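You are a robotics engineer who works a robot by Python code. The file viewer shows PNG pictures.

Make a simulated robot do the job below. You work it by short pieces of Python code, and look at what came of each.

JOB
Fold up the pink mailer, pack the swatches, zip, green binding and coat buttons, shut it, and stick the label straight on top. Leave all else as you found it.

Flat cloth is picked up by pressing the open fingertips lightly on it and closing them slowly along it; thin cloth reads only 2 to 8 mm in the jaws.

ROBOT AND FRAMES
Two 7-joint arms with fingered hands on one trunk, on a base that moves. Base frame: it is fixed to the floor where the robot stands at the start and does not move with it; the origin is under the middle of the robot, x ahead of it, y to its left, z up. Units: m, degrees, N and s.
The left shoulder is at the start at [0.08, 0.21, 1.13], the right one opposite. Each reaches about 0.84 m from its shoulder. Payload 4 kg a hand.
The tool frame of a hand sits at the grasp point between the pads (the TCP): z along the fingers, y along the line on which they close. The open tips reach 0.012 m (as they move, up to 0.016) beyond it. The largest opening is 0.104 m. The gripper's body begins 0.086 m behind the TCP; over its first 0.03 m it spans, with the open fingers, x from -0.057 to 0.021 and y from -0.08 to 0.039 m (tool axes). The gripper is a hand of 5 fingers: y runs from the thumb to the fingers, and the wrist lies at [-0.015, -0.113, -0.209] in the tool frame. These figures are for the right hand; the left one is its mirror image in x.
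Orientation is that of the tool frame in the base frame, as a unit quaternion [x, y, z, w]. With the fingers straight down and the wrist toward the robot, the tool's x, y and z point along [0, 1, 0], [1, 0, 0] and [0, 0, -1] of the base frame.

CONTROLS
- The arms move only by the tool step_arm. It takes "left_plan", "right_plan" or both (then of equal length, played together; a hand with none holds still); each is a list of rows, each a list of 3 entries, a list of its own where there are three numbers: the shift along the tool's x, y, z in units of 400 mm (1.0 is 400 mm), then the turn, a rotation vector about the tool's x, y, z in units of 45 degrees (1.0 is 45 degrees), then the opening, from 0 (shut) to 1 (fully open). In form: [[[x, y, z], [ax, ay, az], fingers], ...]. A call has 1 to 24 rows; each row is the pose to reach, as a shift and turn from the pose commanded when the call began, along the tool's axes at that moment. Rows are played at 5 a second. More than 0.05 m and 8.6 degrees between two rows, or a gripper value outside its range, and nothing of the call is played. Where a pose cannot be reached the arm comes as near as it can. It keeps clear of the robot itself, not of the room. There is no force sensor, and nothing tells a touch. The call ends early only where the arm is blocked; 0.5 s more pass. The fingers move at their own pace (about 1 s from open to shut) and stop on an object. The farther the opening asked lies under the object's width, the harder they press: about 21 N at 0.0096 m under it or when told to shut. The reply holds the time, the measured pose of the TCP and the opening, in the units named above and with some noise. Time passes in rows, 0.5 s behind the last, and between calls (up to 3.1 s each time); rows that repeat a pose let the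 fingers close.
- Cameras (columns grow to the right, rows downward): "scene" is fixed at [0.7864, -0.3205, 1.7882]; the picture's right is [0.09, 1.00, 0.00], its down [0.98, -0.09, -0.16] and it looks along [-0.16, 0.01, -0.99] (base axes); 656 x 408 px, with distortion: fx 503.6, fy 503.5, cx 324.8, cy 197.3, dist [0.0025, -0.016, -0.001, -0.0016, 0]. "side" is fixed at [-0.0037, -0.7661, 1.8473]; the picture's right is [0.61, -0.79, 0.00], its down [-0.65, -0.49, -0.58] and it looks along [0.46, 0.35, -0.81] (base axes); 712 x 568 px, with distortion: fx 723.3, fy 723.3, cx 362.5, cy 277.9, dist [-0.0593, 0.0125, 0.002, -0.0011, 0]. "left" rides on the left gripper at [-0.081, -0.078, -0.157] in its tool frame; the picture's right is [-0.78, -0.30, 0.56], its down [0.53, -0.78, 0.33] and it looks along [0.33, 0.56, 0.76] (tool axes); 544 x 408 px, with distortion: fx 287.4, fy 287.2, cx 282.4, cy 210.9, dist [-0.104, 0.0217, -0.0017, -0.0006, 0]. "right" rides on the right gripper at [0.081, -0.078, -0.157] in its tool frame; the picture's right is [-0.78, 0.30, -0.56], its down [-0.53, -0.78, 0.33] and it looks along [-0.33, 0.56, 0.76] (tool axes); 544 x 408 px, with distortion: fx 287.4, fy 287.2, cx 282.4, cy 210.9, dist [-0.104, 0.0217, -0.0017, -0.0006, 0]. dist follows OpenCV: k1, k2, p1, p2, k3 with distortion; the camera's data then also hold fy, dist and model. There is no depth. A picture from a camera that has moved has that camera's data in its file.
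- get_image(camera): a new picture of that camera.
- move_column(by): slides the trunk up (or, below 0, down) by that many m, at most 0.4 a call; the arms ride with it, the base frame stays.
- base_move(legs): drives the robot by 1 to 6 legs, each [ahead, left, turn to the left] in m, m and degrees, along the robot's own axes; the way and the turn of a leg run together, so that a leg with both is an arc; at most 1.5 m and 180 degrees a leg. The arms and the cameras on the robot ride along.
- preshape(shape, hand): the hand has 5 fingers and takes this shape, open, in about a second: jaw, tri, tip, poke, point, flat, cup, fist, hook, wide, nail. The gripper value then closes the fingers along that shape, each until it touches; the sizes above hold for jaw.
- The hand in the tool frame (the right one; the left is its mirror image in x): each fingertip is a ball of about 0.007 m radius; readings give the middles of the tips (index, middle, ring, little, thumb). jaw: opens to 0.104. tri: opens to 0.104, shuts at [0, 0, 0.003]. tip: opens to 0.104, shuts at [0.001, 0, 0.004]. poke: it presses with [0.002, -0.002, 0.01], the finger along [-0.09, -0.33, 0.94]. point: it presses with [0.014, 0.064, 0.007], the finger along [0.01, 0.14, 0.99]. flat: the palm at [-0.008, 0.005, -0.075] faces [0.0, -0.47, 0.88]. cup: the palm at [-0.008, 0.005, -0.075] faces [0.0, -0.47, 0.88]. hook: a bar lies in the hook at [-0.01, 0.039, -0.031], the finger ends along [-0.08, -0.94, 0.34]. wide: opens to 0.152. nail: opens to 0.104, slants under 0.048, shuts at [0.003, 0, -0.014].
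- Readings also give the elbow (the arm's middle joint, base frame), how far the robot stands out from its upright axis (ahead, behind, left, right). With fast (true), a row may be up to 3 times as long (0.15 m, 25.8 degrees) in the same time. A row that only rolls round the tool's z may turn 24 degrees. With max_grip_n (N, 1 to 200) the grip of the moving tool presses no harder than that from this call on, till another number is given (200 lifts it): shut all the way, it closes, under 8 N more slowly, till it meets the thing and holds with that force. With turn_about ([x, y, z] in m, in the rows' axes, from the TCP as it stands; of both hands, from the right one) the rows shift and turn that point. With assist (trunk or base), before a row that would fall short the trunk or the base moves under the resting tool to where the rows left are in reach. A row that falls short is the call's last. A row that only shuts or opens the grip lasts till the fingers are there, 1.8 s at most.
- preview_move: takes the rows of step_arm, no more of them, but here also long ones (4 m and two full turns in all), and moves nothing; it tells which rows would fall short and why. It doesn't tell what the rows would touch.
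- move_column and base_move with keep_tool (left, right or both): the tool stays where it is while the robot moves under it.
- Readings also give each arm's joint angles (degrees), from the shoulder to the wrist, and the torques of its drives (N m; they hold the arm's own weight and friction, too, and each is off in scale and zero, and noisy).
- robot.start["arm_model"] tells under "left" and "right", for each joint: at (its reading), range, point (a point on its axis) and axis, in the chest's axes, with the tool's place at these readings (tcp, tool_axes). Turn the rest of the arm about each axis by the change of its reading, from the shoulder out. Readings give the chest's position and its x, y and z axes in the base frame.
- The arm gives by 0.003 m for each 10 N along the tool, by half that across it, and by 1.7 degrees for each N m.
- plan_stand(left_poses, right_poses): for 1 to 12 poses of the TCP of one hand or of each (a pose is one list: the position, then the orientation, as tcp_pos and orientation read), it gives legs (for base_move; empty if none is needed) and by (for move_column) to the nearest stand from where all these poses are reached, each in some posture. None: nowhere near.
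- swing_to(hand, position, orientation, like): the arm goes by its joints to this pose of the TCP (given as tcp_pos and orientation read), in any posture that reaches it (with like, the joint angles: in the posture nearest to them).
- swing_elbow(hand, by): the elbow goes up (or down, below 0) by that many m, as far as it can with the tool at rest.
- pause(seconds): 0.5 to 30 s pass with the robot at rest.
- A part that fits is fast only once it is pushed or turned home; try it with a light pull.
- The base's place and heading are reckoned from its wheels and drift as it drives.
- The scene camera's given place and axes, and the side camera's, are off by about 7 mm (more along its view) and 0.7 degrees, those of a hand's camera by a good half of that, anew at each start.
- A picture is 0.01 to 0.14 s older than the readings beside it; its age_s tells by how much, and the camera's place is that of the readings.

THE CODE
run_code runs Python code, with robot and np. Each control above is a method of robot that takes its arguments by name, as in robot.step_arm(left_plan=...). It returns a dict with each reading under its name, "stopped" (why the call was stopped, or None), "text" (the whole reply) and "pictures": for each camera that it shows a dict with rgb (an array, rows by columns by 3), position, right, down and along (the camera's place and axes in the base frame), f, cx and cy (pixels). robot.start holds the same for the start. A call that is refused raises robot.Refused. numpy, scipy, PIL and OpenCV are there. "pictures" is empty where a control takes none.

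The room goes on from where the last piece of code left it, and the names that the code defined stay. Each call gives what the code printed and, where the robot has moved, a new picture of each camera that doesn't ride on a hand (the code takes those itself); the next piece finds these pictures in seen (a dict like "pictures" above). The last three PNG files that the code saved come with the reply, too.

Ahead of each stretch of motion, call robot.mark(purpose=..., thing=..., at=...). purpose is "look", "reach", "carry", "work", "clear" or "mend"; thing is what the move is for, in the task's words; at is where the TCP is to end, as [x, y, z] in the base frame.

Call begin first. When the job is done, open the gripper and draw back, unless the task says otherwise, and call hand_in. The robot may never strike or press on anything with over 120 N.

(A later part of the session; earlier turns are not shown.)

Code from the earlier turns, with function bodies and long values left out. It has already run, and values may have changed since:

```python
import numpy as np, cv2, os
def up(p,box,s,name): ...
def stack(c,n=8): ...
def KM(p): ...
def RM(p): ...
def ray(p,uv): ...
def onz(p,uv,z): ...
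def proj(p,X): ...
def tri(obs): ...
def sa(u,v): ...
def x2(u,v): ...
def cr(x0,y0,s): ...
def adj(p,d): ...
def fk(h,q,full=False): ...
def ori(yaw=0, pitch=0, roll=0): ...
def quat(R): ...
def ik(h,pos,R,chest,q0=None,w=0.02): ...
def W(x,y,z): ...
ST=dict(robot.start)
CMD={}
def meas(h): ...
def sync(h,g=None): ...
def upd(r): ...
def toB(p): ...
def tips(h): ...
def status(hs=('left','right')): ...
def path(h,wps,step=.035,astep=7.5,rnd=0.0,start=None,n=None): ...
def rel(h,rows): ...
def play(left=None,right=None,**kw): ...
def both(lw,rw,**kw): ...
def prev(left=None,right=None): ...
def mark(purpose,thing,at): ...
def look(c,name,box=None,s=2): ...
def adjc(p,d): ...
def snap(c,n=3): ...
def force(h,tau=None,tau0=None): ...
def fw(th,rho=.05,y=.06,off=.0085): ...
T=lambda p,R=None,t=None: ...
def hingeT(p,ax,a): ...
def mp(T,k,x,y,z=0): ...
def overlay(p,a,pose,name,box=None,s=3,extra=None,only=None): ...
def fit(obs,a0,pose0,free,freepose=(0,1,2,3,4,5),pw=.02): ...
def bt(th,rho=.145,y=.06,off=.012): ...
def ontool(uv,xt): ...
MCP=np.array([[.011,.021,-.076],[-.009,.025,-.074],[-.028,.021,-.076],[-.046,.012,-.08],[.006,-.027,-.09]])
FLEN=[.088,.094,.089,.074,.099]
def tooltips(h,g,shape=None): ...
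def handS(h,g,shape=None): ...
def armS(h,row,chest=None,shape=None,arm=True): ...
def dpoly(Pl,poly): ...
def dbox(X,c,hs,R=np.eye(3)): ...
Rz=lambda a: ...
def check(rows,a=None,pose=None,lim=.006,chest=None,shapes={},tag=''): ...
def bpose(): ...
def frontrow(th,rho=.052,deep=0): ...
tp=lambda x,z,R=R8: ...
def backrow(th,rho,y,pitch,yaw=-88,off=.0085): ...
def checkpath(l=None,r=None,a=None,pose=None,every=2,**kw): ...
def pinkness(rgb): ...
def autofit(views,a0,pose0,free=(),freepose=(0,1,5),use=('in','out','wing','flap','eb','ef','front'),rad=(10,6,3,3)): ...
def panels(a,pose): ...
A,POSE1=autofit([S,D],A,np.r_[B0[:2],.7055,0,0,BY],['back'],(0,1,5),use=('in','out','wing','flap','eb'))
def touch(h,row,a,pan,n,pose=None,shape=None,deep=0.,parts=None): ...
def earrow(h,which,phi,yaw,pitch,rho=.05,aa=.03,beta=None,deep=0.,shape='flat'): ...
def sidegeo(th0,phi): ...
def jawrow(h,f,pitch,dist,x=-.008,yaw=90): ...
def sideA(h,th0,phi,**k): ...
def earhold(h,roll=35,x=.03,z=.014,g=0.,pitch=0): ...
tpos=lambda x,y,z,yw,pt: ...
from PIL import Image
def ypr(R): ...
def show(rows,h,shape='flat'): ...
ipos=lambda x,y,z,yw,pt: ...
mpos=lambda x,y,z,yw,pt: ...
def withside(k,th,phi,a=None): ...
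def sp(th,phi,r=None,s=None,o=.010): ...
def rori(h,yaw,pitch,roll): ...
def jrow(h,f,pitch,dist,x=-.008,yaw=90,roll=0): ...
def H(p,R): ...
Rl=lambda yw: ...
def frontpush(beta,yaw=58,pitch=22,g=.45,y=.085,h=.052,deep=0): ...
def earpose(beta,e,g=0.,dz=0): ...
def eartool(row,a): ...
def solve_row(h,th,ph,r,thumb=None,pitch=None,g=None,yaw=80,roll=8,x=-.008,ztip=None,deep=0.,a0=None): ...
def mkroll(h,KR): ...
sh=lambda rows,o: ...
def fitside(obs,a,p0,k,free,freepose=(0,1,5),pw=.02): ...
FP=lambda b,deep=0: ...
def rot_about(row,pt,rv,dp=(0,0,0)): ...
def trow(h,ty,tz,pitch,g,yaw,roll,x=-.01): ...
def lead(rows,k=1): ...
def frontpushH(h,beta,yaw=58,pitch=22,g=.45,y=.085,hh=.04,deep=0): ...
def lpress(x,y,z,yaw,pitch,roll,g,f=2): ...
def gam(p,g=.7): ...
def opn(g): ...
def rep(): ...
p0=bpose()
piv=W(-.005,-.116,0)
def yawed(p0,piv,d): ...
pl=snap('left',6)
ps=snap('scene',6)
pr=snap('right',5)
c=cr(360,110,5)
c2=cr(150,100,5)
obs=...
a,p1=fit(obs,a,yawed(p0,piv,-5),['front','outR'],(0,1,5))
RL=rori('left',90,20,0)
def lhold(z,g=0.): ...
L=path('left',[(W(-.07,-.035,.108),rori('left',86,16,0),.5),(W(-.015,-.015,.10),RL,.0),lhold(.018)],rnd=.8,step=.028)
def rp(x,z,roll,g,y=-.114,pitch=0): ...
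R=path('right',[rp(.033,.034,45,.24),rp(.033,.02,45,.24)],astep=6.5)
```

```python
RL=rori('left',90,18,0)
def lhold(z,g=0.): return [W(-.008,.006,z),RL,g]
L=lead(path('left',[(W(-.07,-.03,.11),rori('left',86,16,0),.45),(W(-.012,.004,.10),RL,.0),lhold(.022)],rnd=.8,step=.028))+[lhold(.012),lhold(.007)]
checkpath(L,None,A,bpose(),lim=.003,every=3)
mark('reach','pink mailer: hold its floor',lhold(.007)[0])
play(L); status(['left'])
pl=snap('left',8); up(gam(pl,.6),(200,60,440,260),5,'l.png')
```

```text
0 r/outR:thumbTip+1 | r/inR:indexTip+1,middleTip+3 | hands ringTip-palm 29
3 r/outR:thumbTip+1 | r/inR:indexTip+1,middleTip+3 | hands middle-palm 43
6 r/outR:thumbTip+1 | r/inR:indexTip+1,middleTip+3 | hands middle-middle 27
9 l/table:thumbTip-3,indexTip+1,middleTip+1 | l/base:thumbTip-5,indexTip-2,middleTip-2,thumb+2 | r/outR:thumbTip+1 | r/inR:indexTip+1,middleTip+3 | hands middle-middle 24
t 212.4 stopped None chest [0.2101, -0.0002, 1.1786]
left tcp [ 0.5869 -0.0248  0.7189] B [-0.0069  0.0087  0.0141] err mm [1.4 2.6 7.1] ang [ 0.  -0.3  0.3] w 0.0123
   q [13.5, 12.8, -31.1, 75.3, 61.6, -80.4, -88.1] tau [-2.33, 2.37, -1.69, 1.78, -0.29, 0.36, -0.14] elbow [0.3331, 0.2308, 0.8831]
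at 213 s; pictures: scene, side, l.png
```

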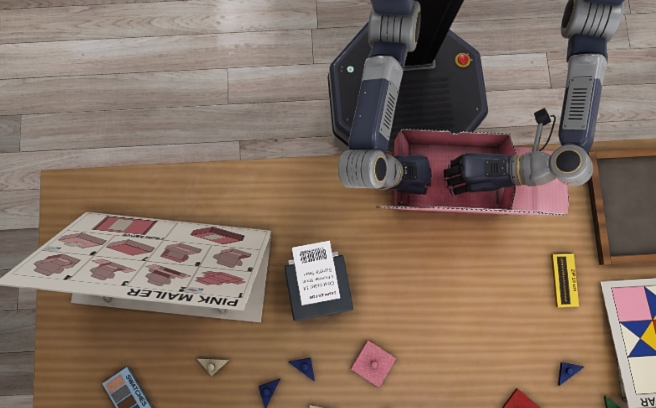

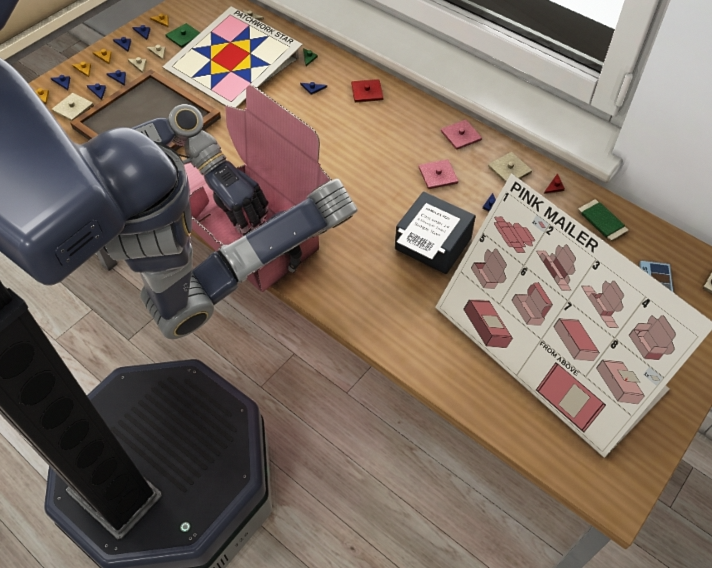

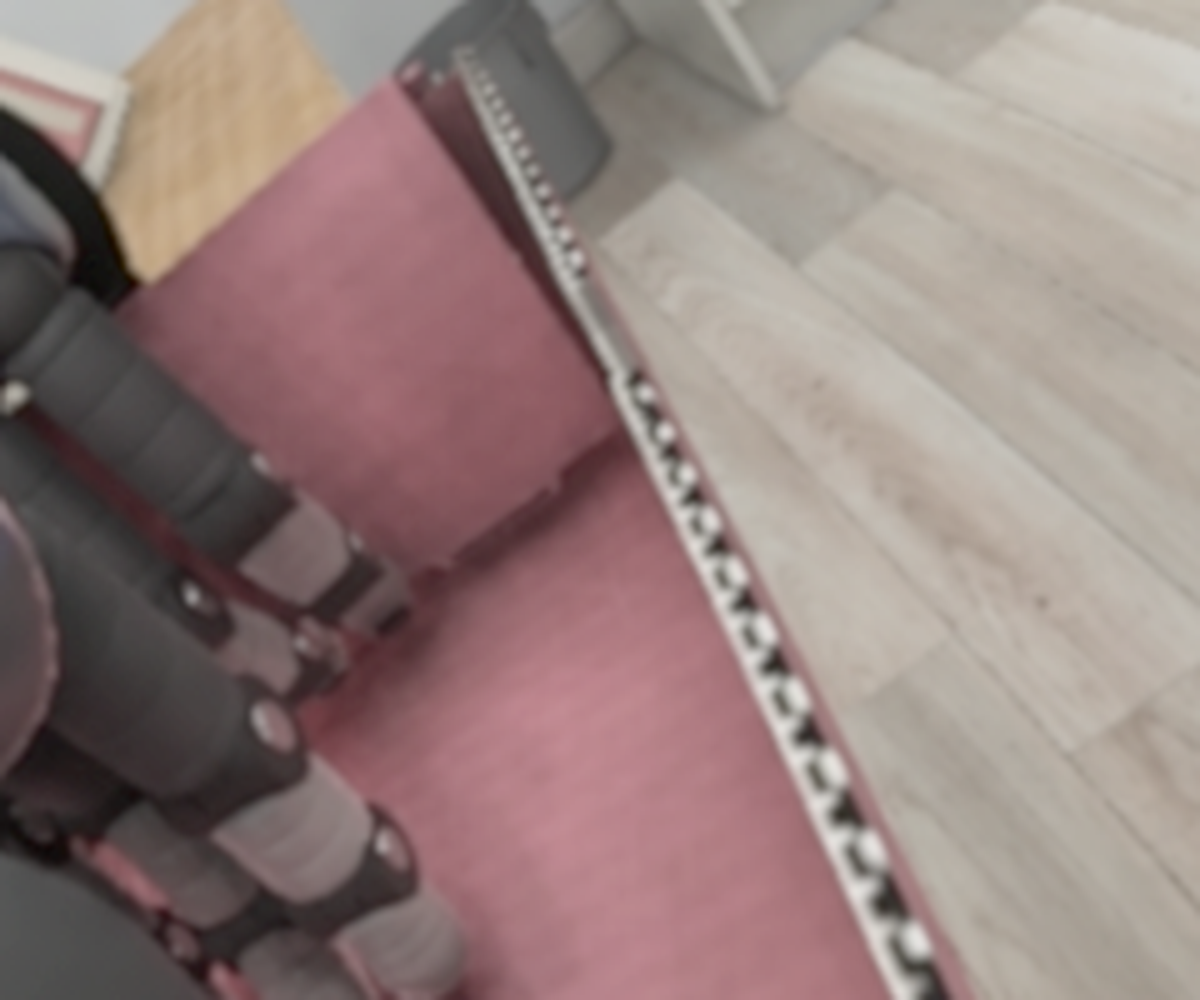

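```python
TB=(270,125,340,195)
up(gam(pl,.6),TB,12,'a.png'); plA=pl
R=path('right',[rp(.033,.036,45,.24)],astep=6.5)
mark('mend','pink mailer: press the right inner wall down into its slots',rp(.033,.02,45,.1)[0])
play(right=R); status(['right']); tauR0=list(ST['right_joint torques'])
print([toB(t).round(4) for t in tips('right')])
pl=snap('left',10); up(gam(pl,.6),(200,60,400,220),5,'l.png'); pr=look('right','r.png')
```

```text
t 214.8 stopped None chest [0.211, -0.0005, 1.1793]
right tcp [ 0.6104 -0.1522  0.7396] B [ 0.0336 -0.1143  0.0348] err mm [ 0.6 -0.4 -1.2] ang [ 0.4 -0.  -0. ] w 0.0249
   q [-50.8, -31.5, 35.5, 105.7, 56.1, -31.8, -105.9] tau [0.11, -0.64, 3.34, 5.68, 0.41, 0.59, 0.01] elbow [0.1741, -0.3327, 0.9312]
[array([ 0.032 , -0.0952,  0.0276]), array([ 0.0452, -0.0943,  0.0397]), array([ 0.0528, -0.0939,  0.0536]), array([ 0.0552, -0.0928,  0.0733]), array([ 0.0358, -0.1352,  0.0325])]
at 215 s; pictures: scene, side, a.png, l.png, r.png
```

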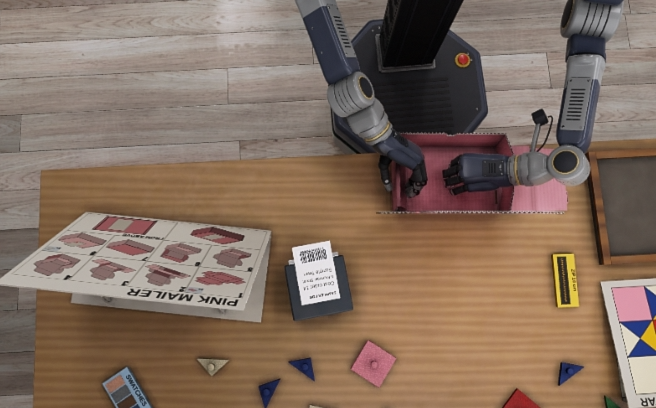

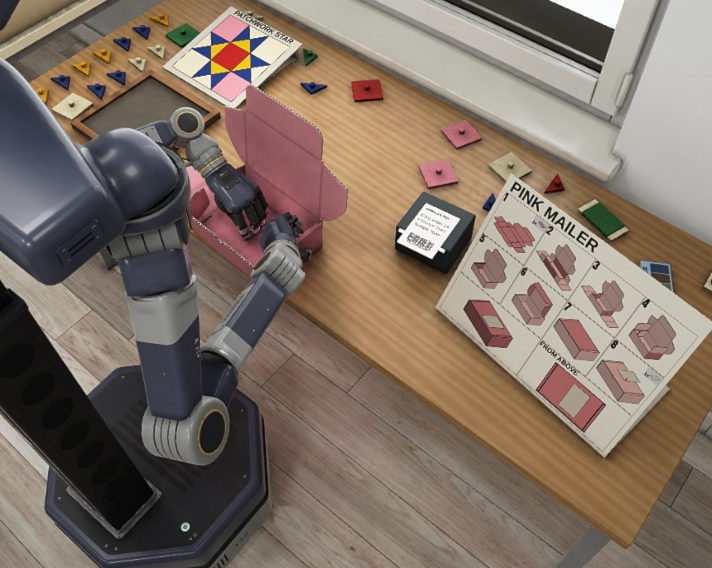

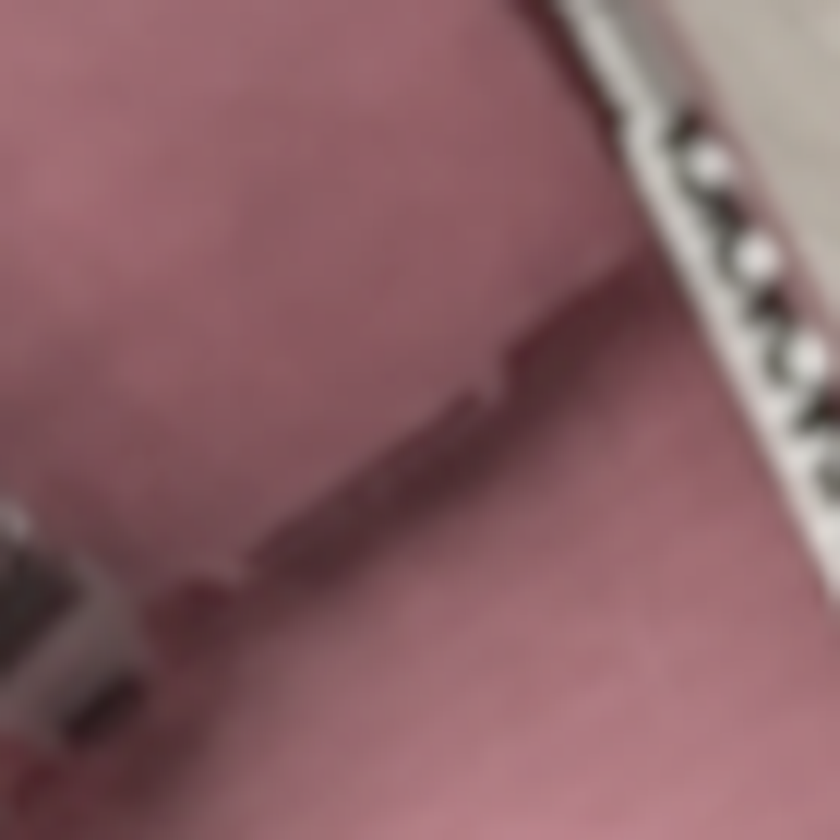

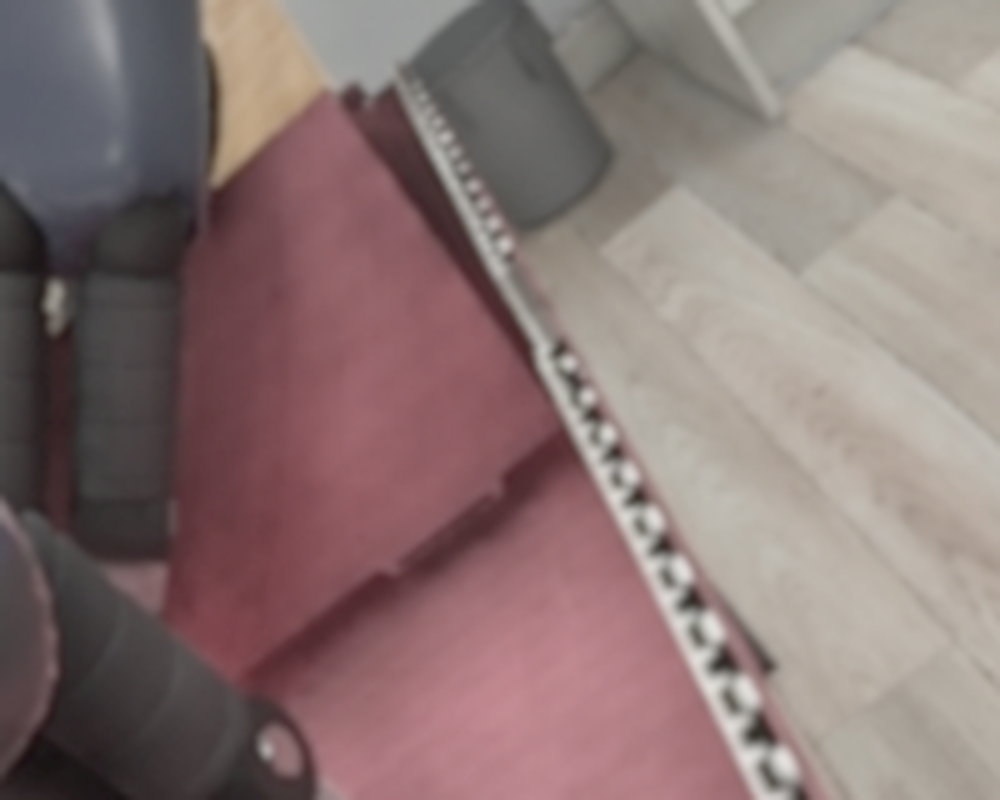

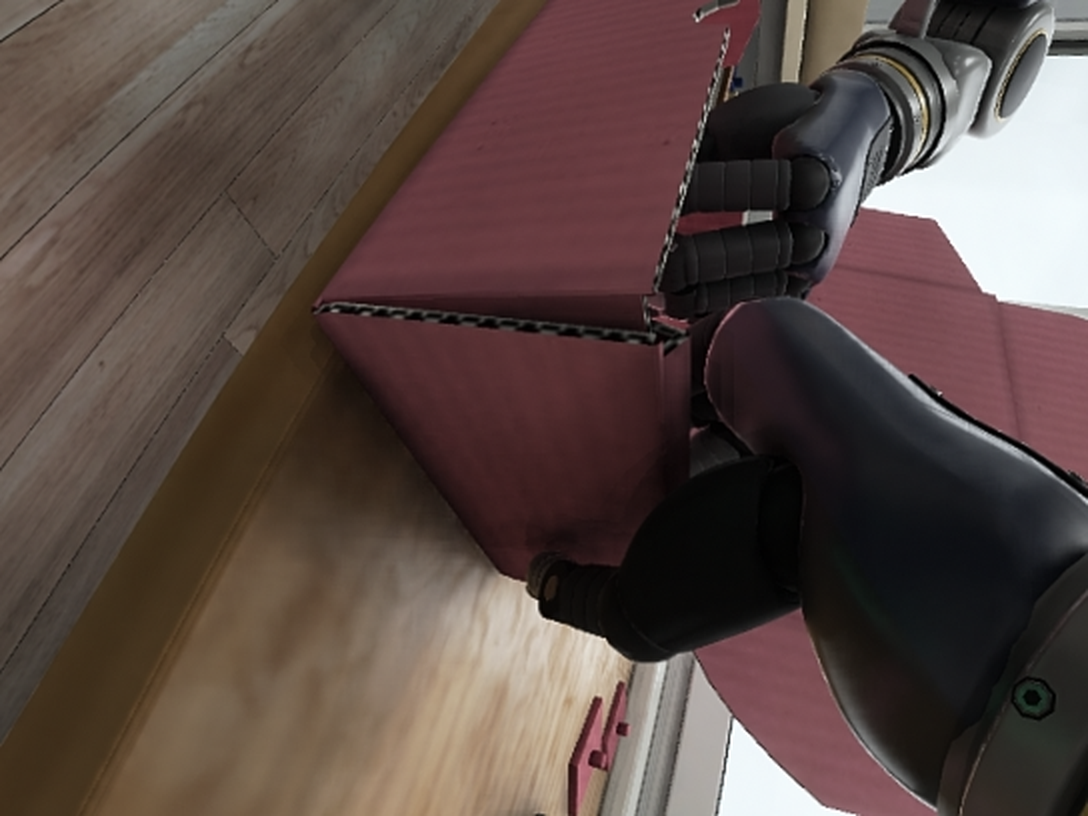

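```python
pr=snap('right',10); ps=snap('scene',6)
up(gam(pr,.6),(300,125,380,205),12,'a.png')
a=dict(A);a.update(front=85,back=84,outR=86,ribR=55,inR=110)
p1=yawed(bpose(),W(-.008,.002,0),3)
overlay(ps,a,p1,'s.png',(360,110,590,230),5)
overlay(gam(pr,.6),a,p1,'r.png',(140,90,400,310),4,only=('outR','ribR','inR','front','efR'))
```

```text
at 215 s; pictures: a.png, s.png, r.png
```

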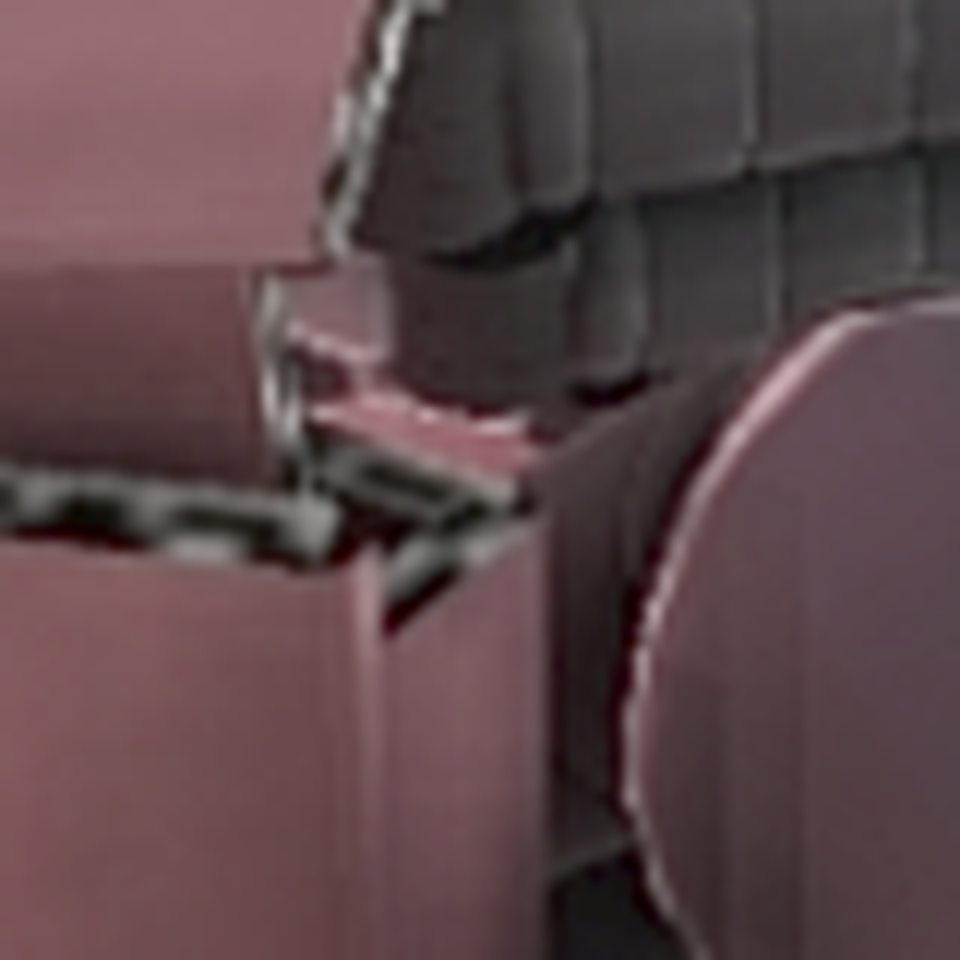

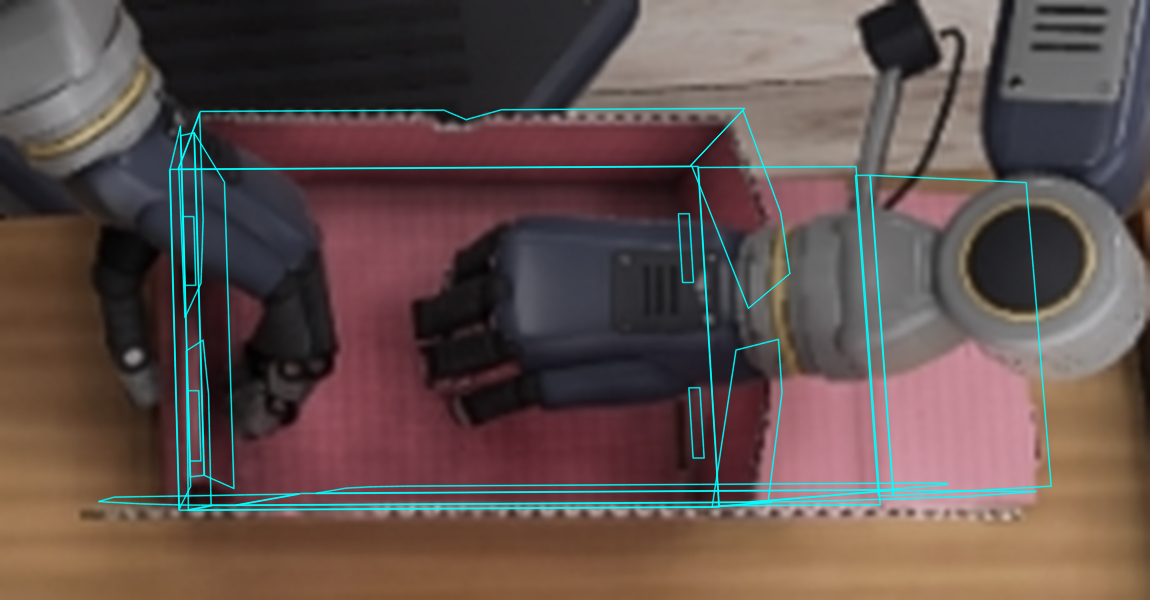

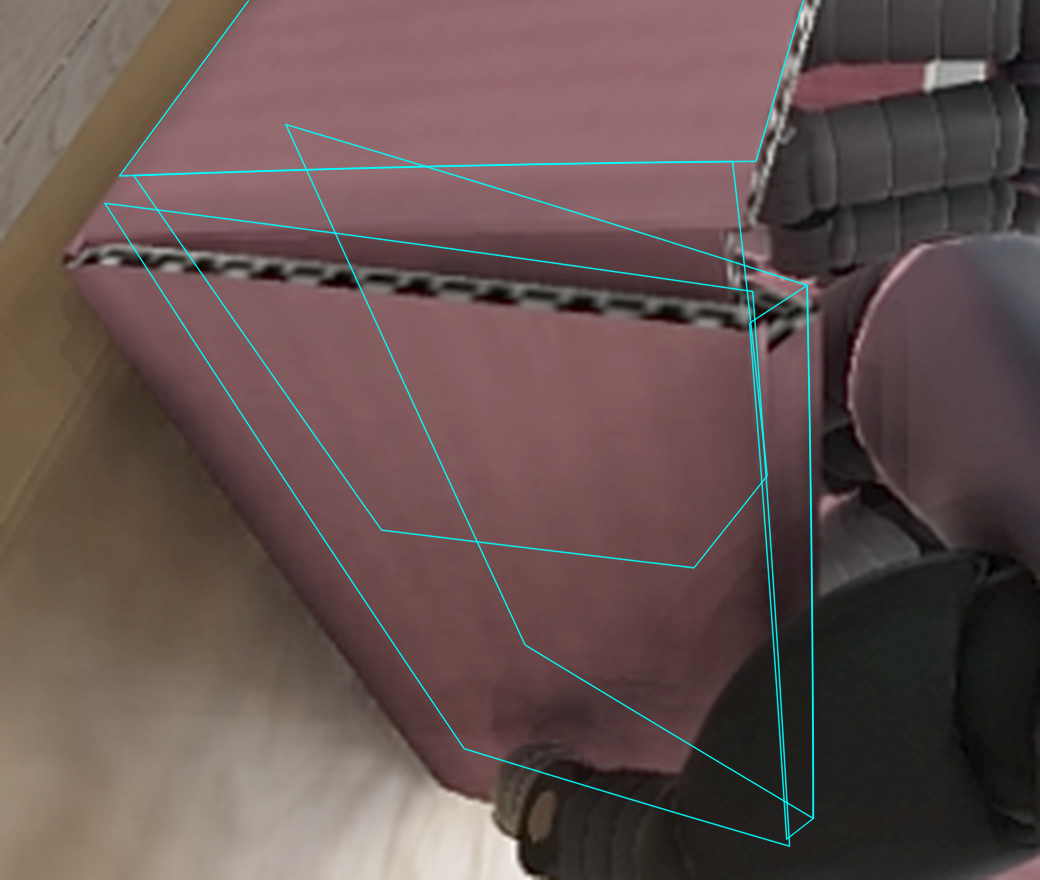

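```python
c=cr(360,110,5);c2=cr(140,90,4);c3=cr(300,125,12)
obs=[(ps,c(683,470),('base',.0545,.1094)),(ps,c(682,402),('base',.0235,.1094)),(ps,c(733,118),('front',-.145,.1133,-.0014)),
 (pr,c2(68,268),('outR',-.0755,-.117,-.0028)),(pr,c3(335,572),('outR',-.0755,-.1865,-.0028)),(pr,c3(335,255),('front',-.145,-.1133,-.0028)),(pr,c2(440,785),('outR',.0755,-.117,-.0028)),
 (pr,c3(392,635),('ribR',-.0715,-.1865,-.0028)),(pr,c3(535,520),('ribR',-.0715,-.193,-.0028)),(pr,c3(305,425),('inR',-.0711,-.2,-.0028))]
a,p1=fit(obs[:9],a,p1,['front','outR','ribR'],(0,1,2,5))
a['inR']=165-a['ribR']
overlay(ps,a,p1,'s.png',(360,110,590,230),5)
overlay(gam(pr,.6),a,p1,'r.png',(140,90,400,310),4,only=('outR','ribR','inR','front','efR'))
overlay(gam(pl,.6),a,p1,'l.png',(200,60,400,220),5,only=('outR','ribR','inR','front','slotR'))
```

```text
{'front': np.float64(88.1), 'outR': np.float64(89.9), 'ribR': np.float64(58.3)} [ 0.5947 -0.0401  0.7046  0.      0.     -5.3141] res [0.9 1.3 0.7 0.7 3.2 2.  2.4 0.5 1.2]
at 215 s; pictures: s.png, r.png, l.png
```

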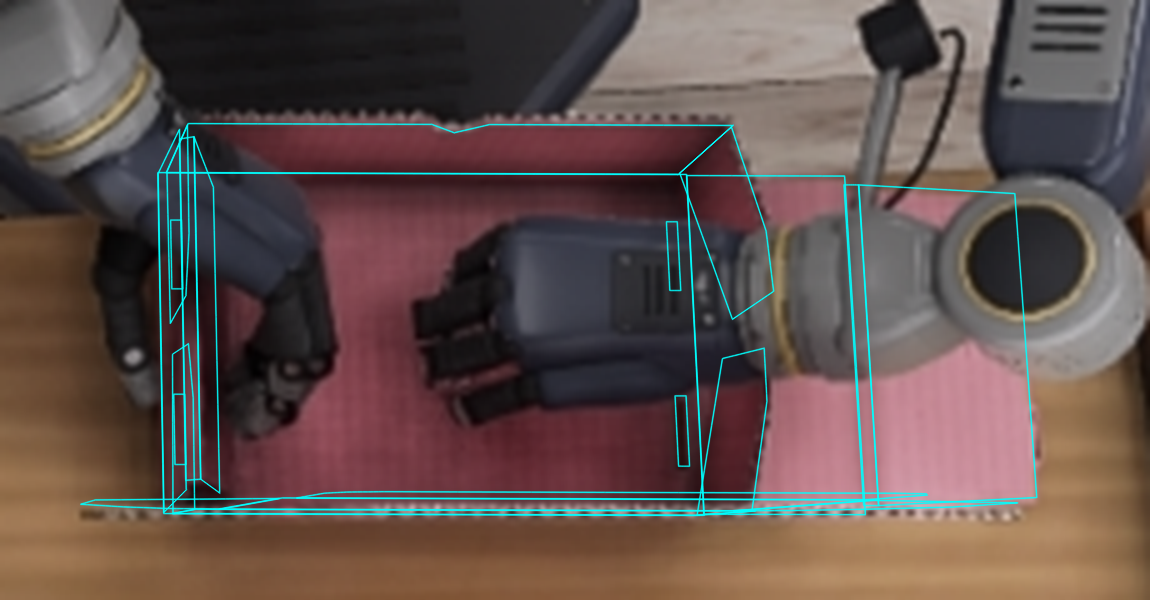

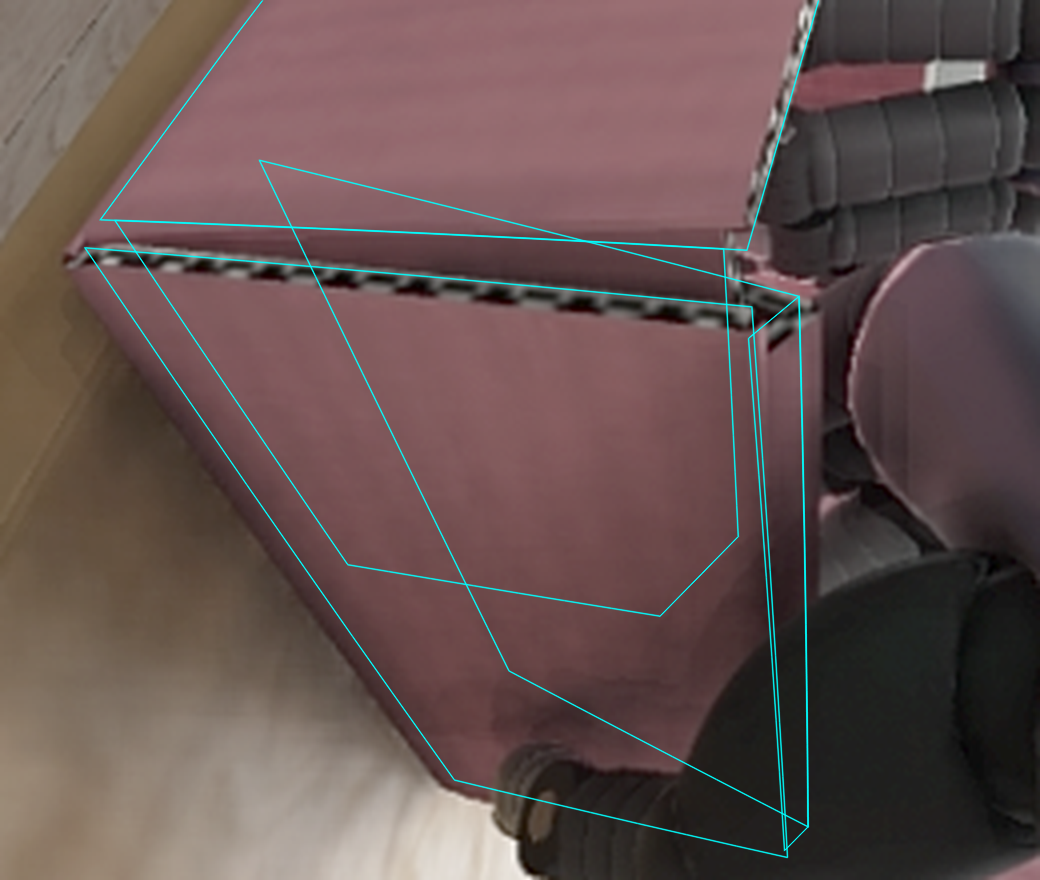

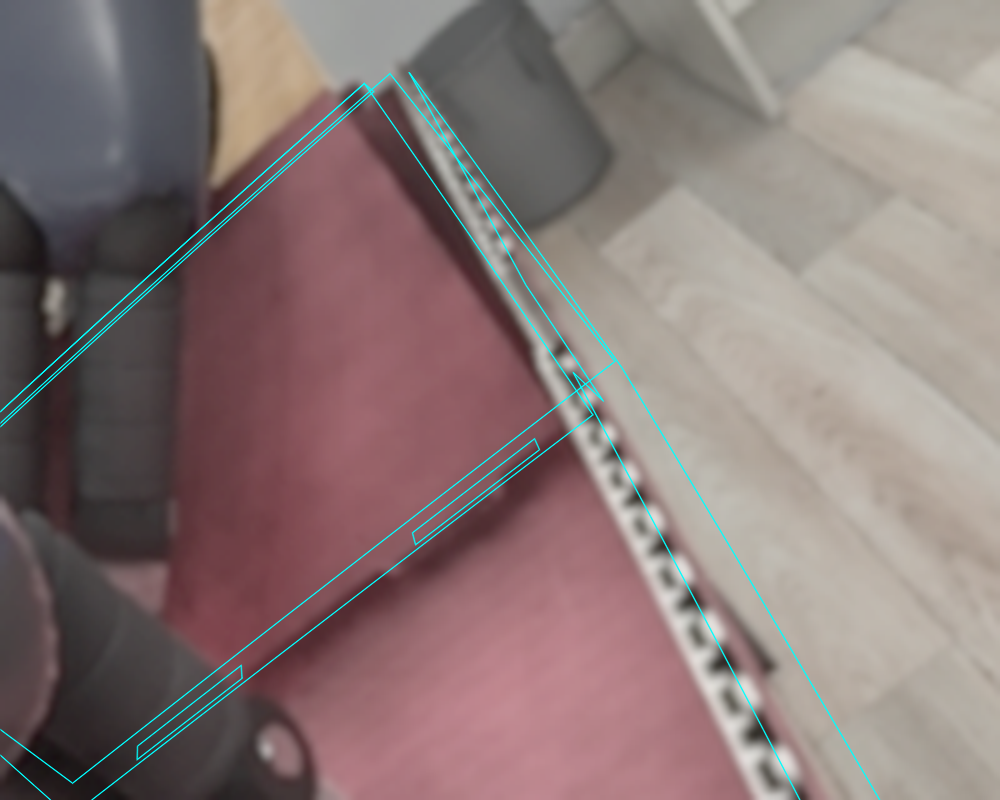

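```python
B0=np.array([.5947,-.0395,.7048]);BY=-5.3;A.update(a);A['ribR']=55;A['inR']=110
print([toB(t).round(4) for t in tips('right')],toB(meas('right')[0]),ypr(meas('right')[1]))
def repR():
    p,R=meas('right');print('t',ST['t'],'F',force('right',tau0=tauR0).round(1),'TCP',toB(p).round(4),'err',((p-CMD['right'][0])*1000).round(1),'w',ST['right_grip_width'],'\n R',[toB(t).round(4) for t in tips('right')[[0,1,2,4]]])
R=lead([rp(.031,.034,45,.28,y=-.1125),rp(.031,.030,45,.30,y=-.114),rp(.031,.026,45,.30,y=-.114),rp(.031,.022,45,.30,y=-.114)])
play(right=R); repR()
pr=snap('right',6); pl=snap('left',6)
up(gam(pr,.6),(270,115,390,225),8,'r.png');up(gam(pl,.6),(230,60,350,220),6,'l.png')
```

```text
[array([ 0.0252, -0.0916,  0.0276]), array([ 0.0385, -0.0913,  0.0397]), array([ 0.0461, -0.0912,  0.0536]), array([ 0.0485, -0.0902,  0.0733]), array([ 0.0273, -0.1317,  0.0325])] [ 0.026  -0.1108  0.0348] [ 87.   1. -45.]
t 216.0 F [-0.4  0.2  2.2] TCP [ 0.0322 -0.1143  0.0206] err [ 1.2 -0.4 -1.4] w 0.0321 
 R [array([ 0.0317, -0.0902,  0.0144]), array([ 0.0428, -0.0911,  0.0252]), array([ 0.0513, -0.0914,  0.0409]), array([ 0.0348, -0.1388,  0.0191])]
at 216 s; pictures: scene, side, r.png, l.png
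```

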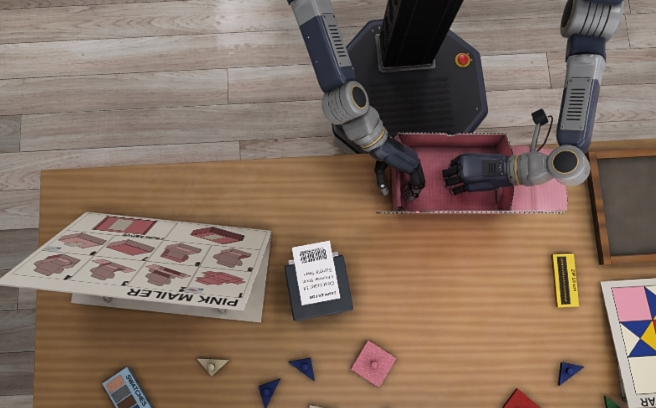

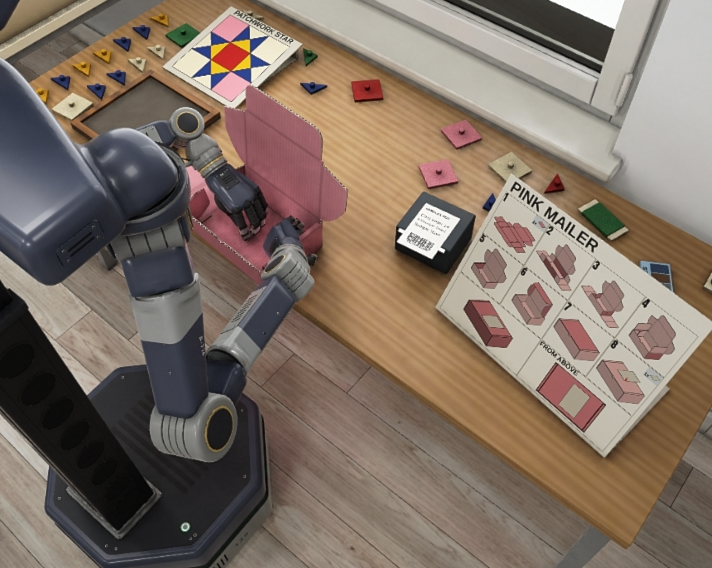

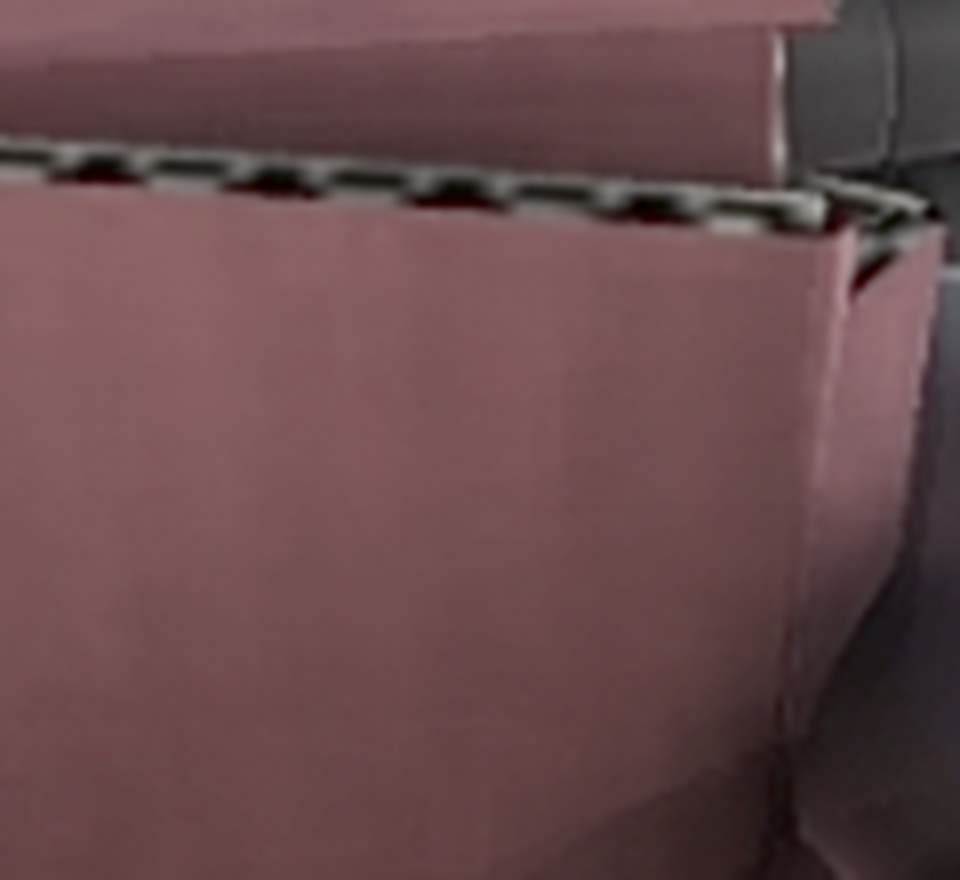

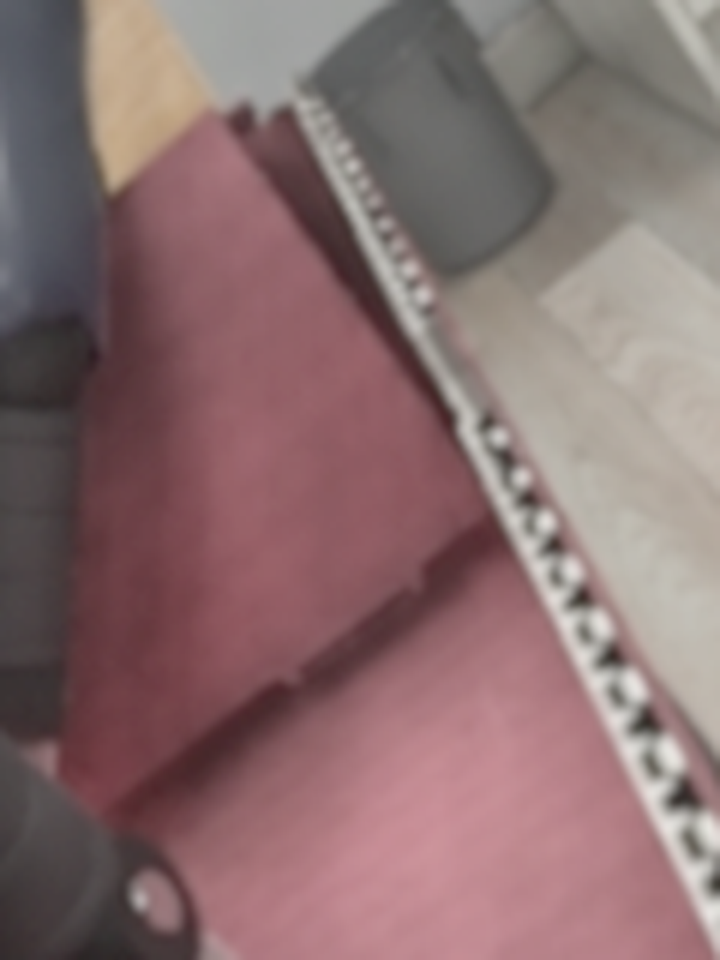

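```python
R=[rp(.031,.022,45,g,y=-.1135) for g in (.26,.22,.18,.14,.14)]
play(right=R); repR(); print(ST['right_fingertips'])
pr=snap('right',6); pl=snap('left',10)
up(gam(pr,.6),(150,100,390,240),5,'r.png');up(gam(pl,.6),(230,60,350,220),6,'l.png')
```

```text
t 218.1 F [ 2.2 -1.   0.9] TCP [ 0.0304 -0.1139  0.0193] err [-0.6 -0.3 -2.7] w 0.0151 
 R [array([ 0.0288, -0.1016,  0.0134]), array([ 0.0411, -0.1019,  0.0251]), array([ 0.0512, -0.1011,  0.0383]), array([ 0.0316, -0.1234,  0.0185])]
[[0.0053, 0.0123, 0.003], [-0.0116, 0.012, 0.0032], [-0.0281, 0.0128, 0.0008], [-0.0419, 0.0134, -0.012], [-0.0003, -0.0095, 0.0014]]
at 218 s; pictures: scene, side, r.png, l.png
```

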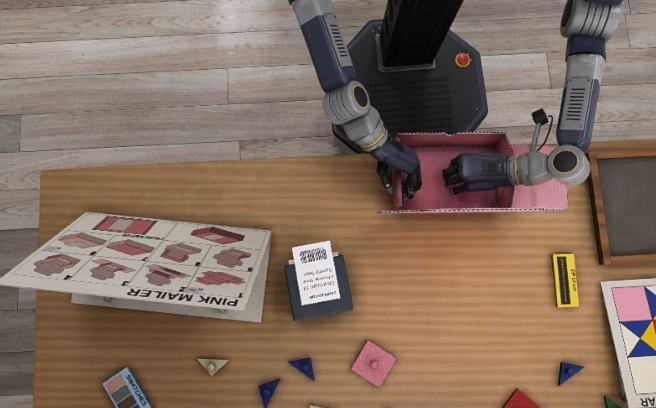

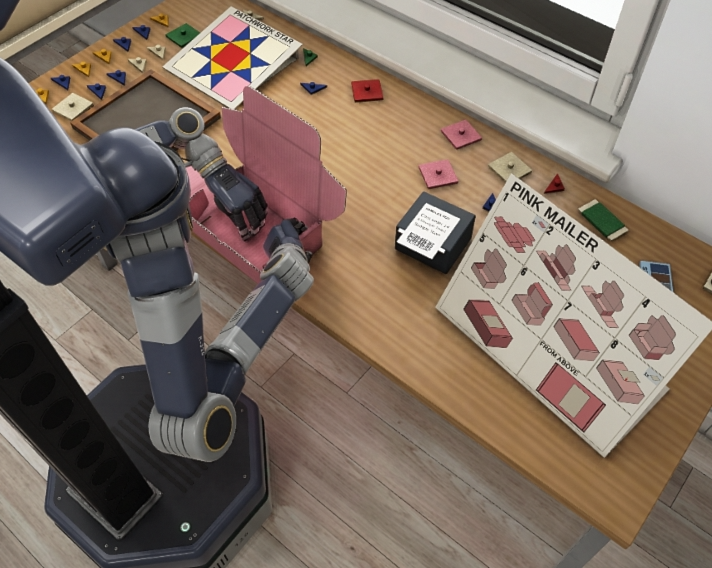

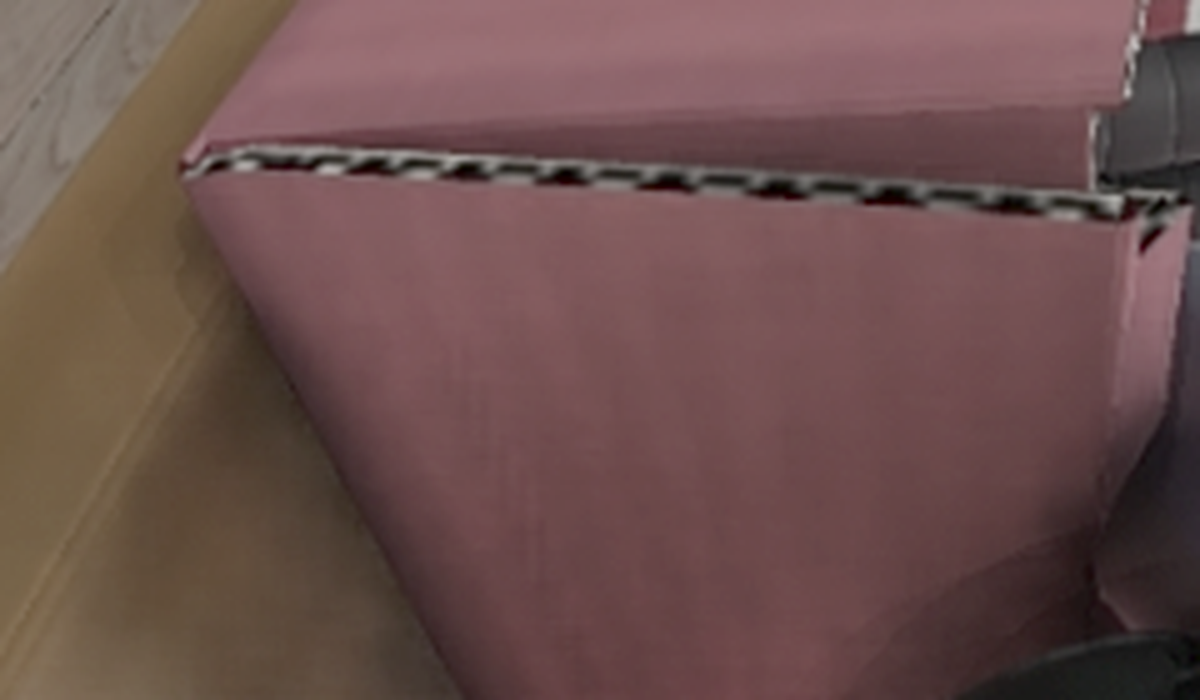

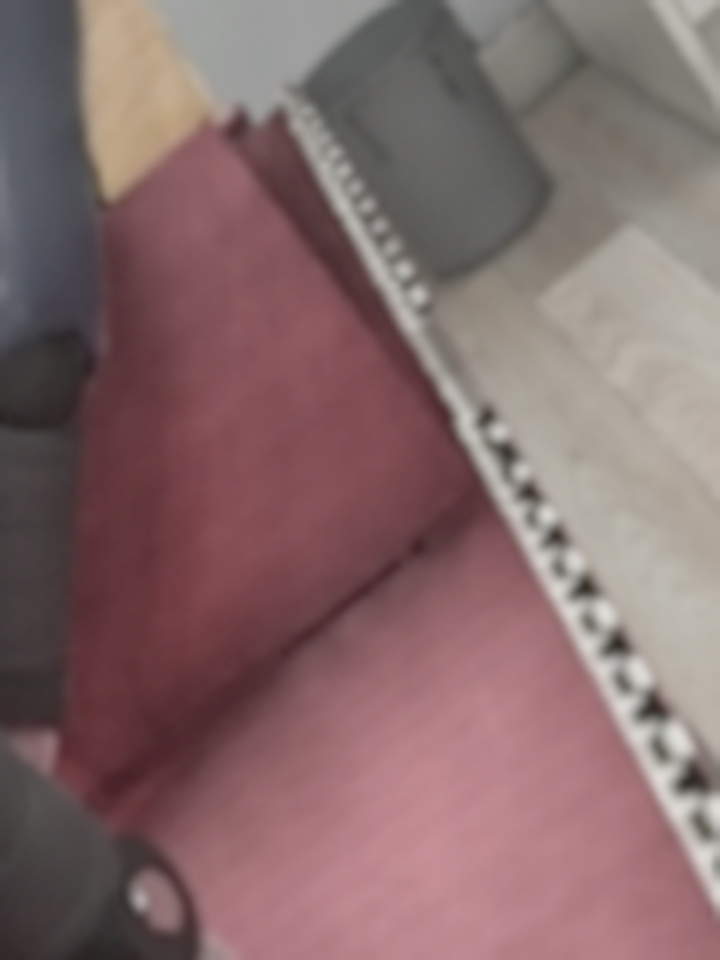

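```python
pl=snap('left',16); pr=snap('right',8)
def stretch(p,box,s,name,lo=1,hi=99):
    im=np.array(Image.fromarray(p['rgb']).crop(box).resize(((box[2]-box[0])*s,(box[3]-box[1])*s),Image.LANCZOS)).astype(float)
    a_,b_=np.percentile(im,[lo,hi]);Image.fromarray((255*np.clip((im-a_)/(b_-a_),0,1)**.8).astype(np.uint8)).save(name)
stretch(pl,(245,135,310,195),14,'l.png',.2,97);stretch(pr,(350,110,410,170),14,'r.png')
```

```text
at 218 s; pictures: l.png, r.png
```

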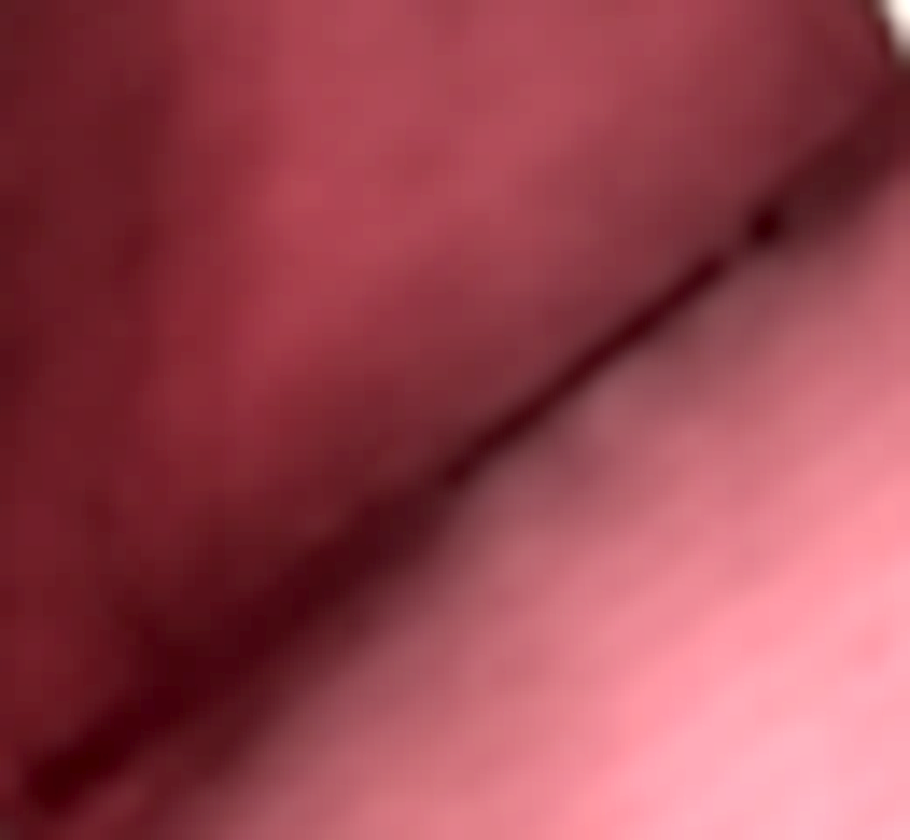

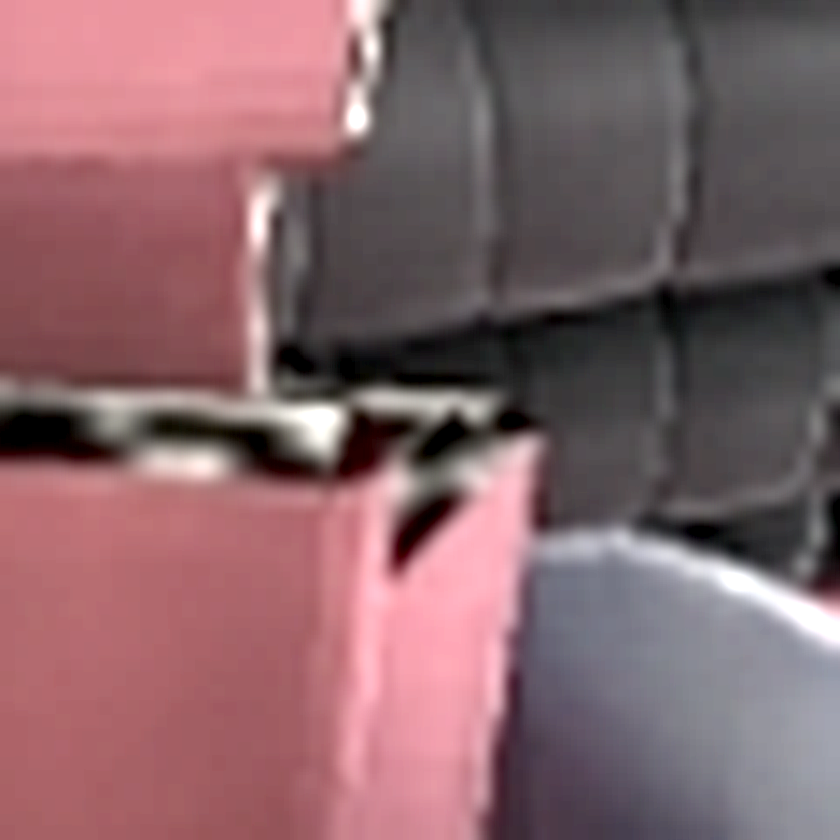

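```python
plB=pl
R=[rp(.0315,.022,48,.14,y=-.1135),rp(.032,.022,51,.14,y=-.1135),rp(.032,.020,52,.14,y=-.1135)]
play(right=R); repR()
pr=snap('right',6); pl=snap('left',12)
up(gam(pr,.6),(170,90,420,240),5,'r.png');stretch(pl,(245,135,310,195),14,'l.png',.2,97)
```

```text
t 219.2 F [ 1.8  3.4 17.3] TCP [ 0.032  -0.1134  0.0242] err [0.  0.1 4.2] w 0.0147 
 R [array([ 0.0314, -0.0989,  0.0163]), array([ 0.0427, -0.1005,  0.0299]), array([ 0.0509, -0.1004,  0.0449]), array([ 0.0326, -0.1266,  0.0228])]
at 219 s; pictures: scene, side, r.png, l.png
```

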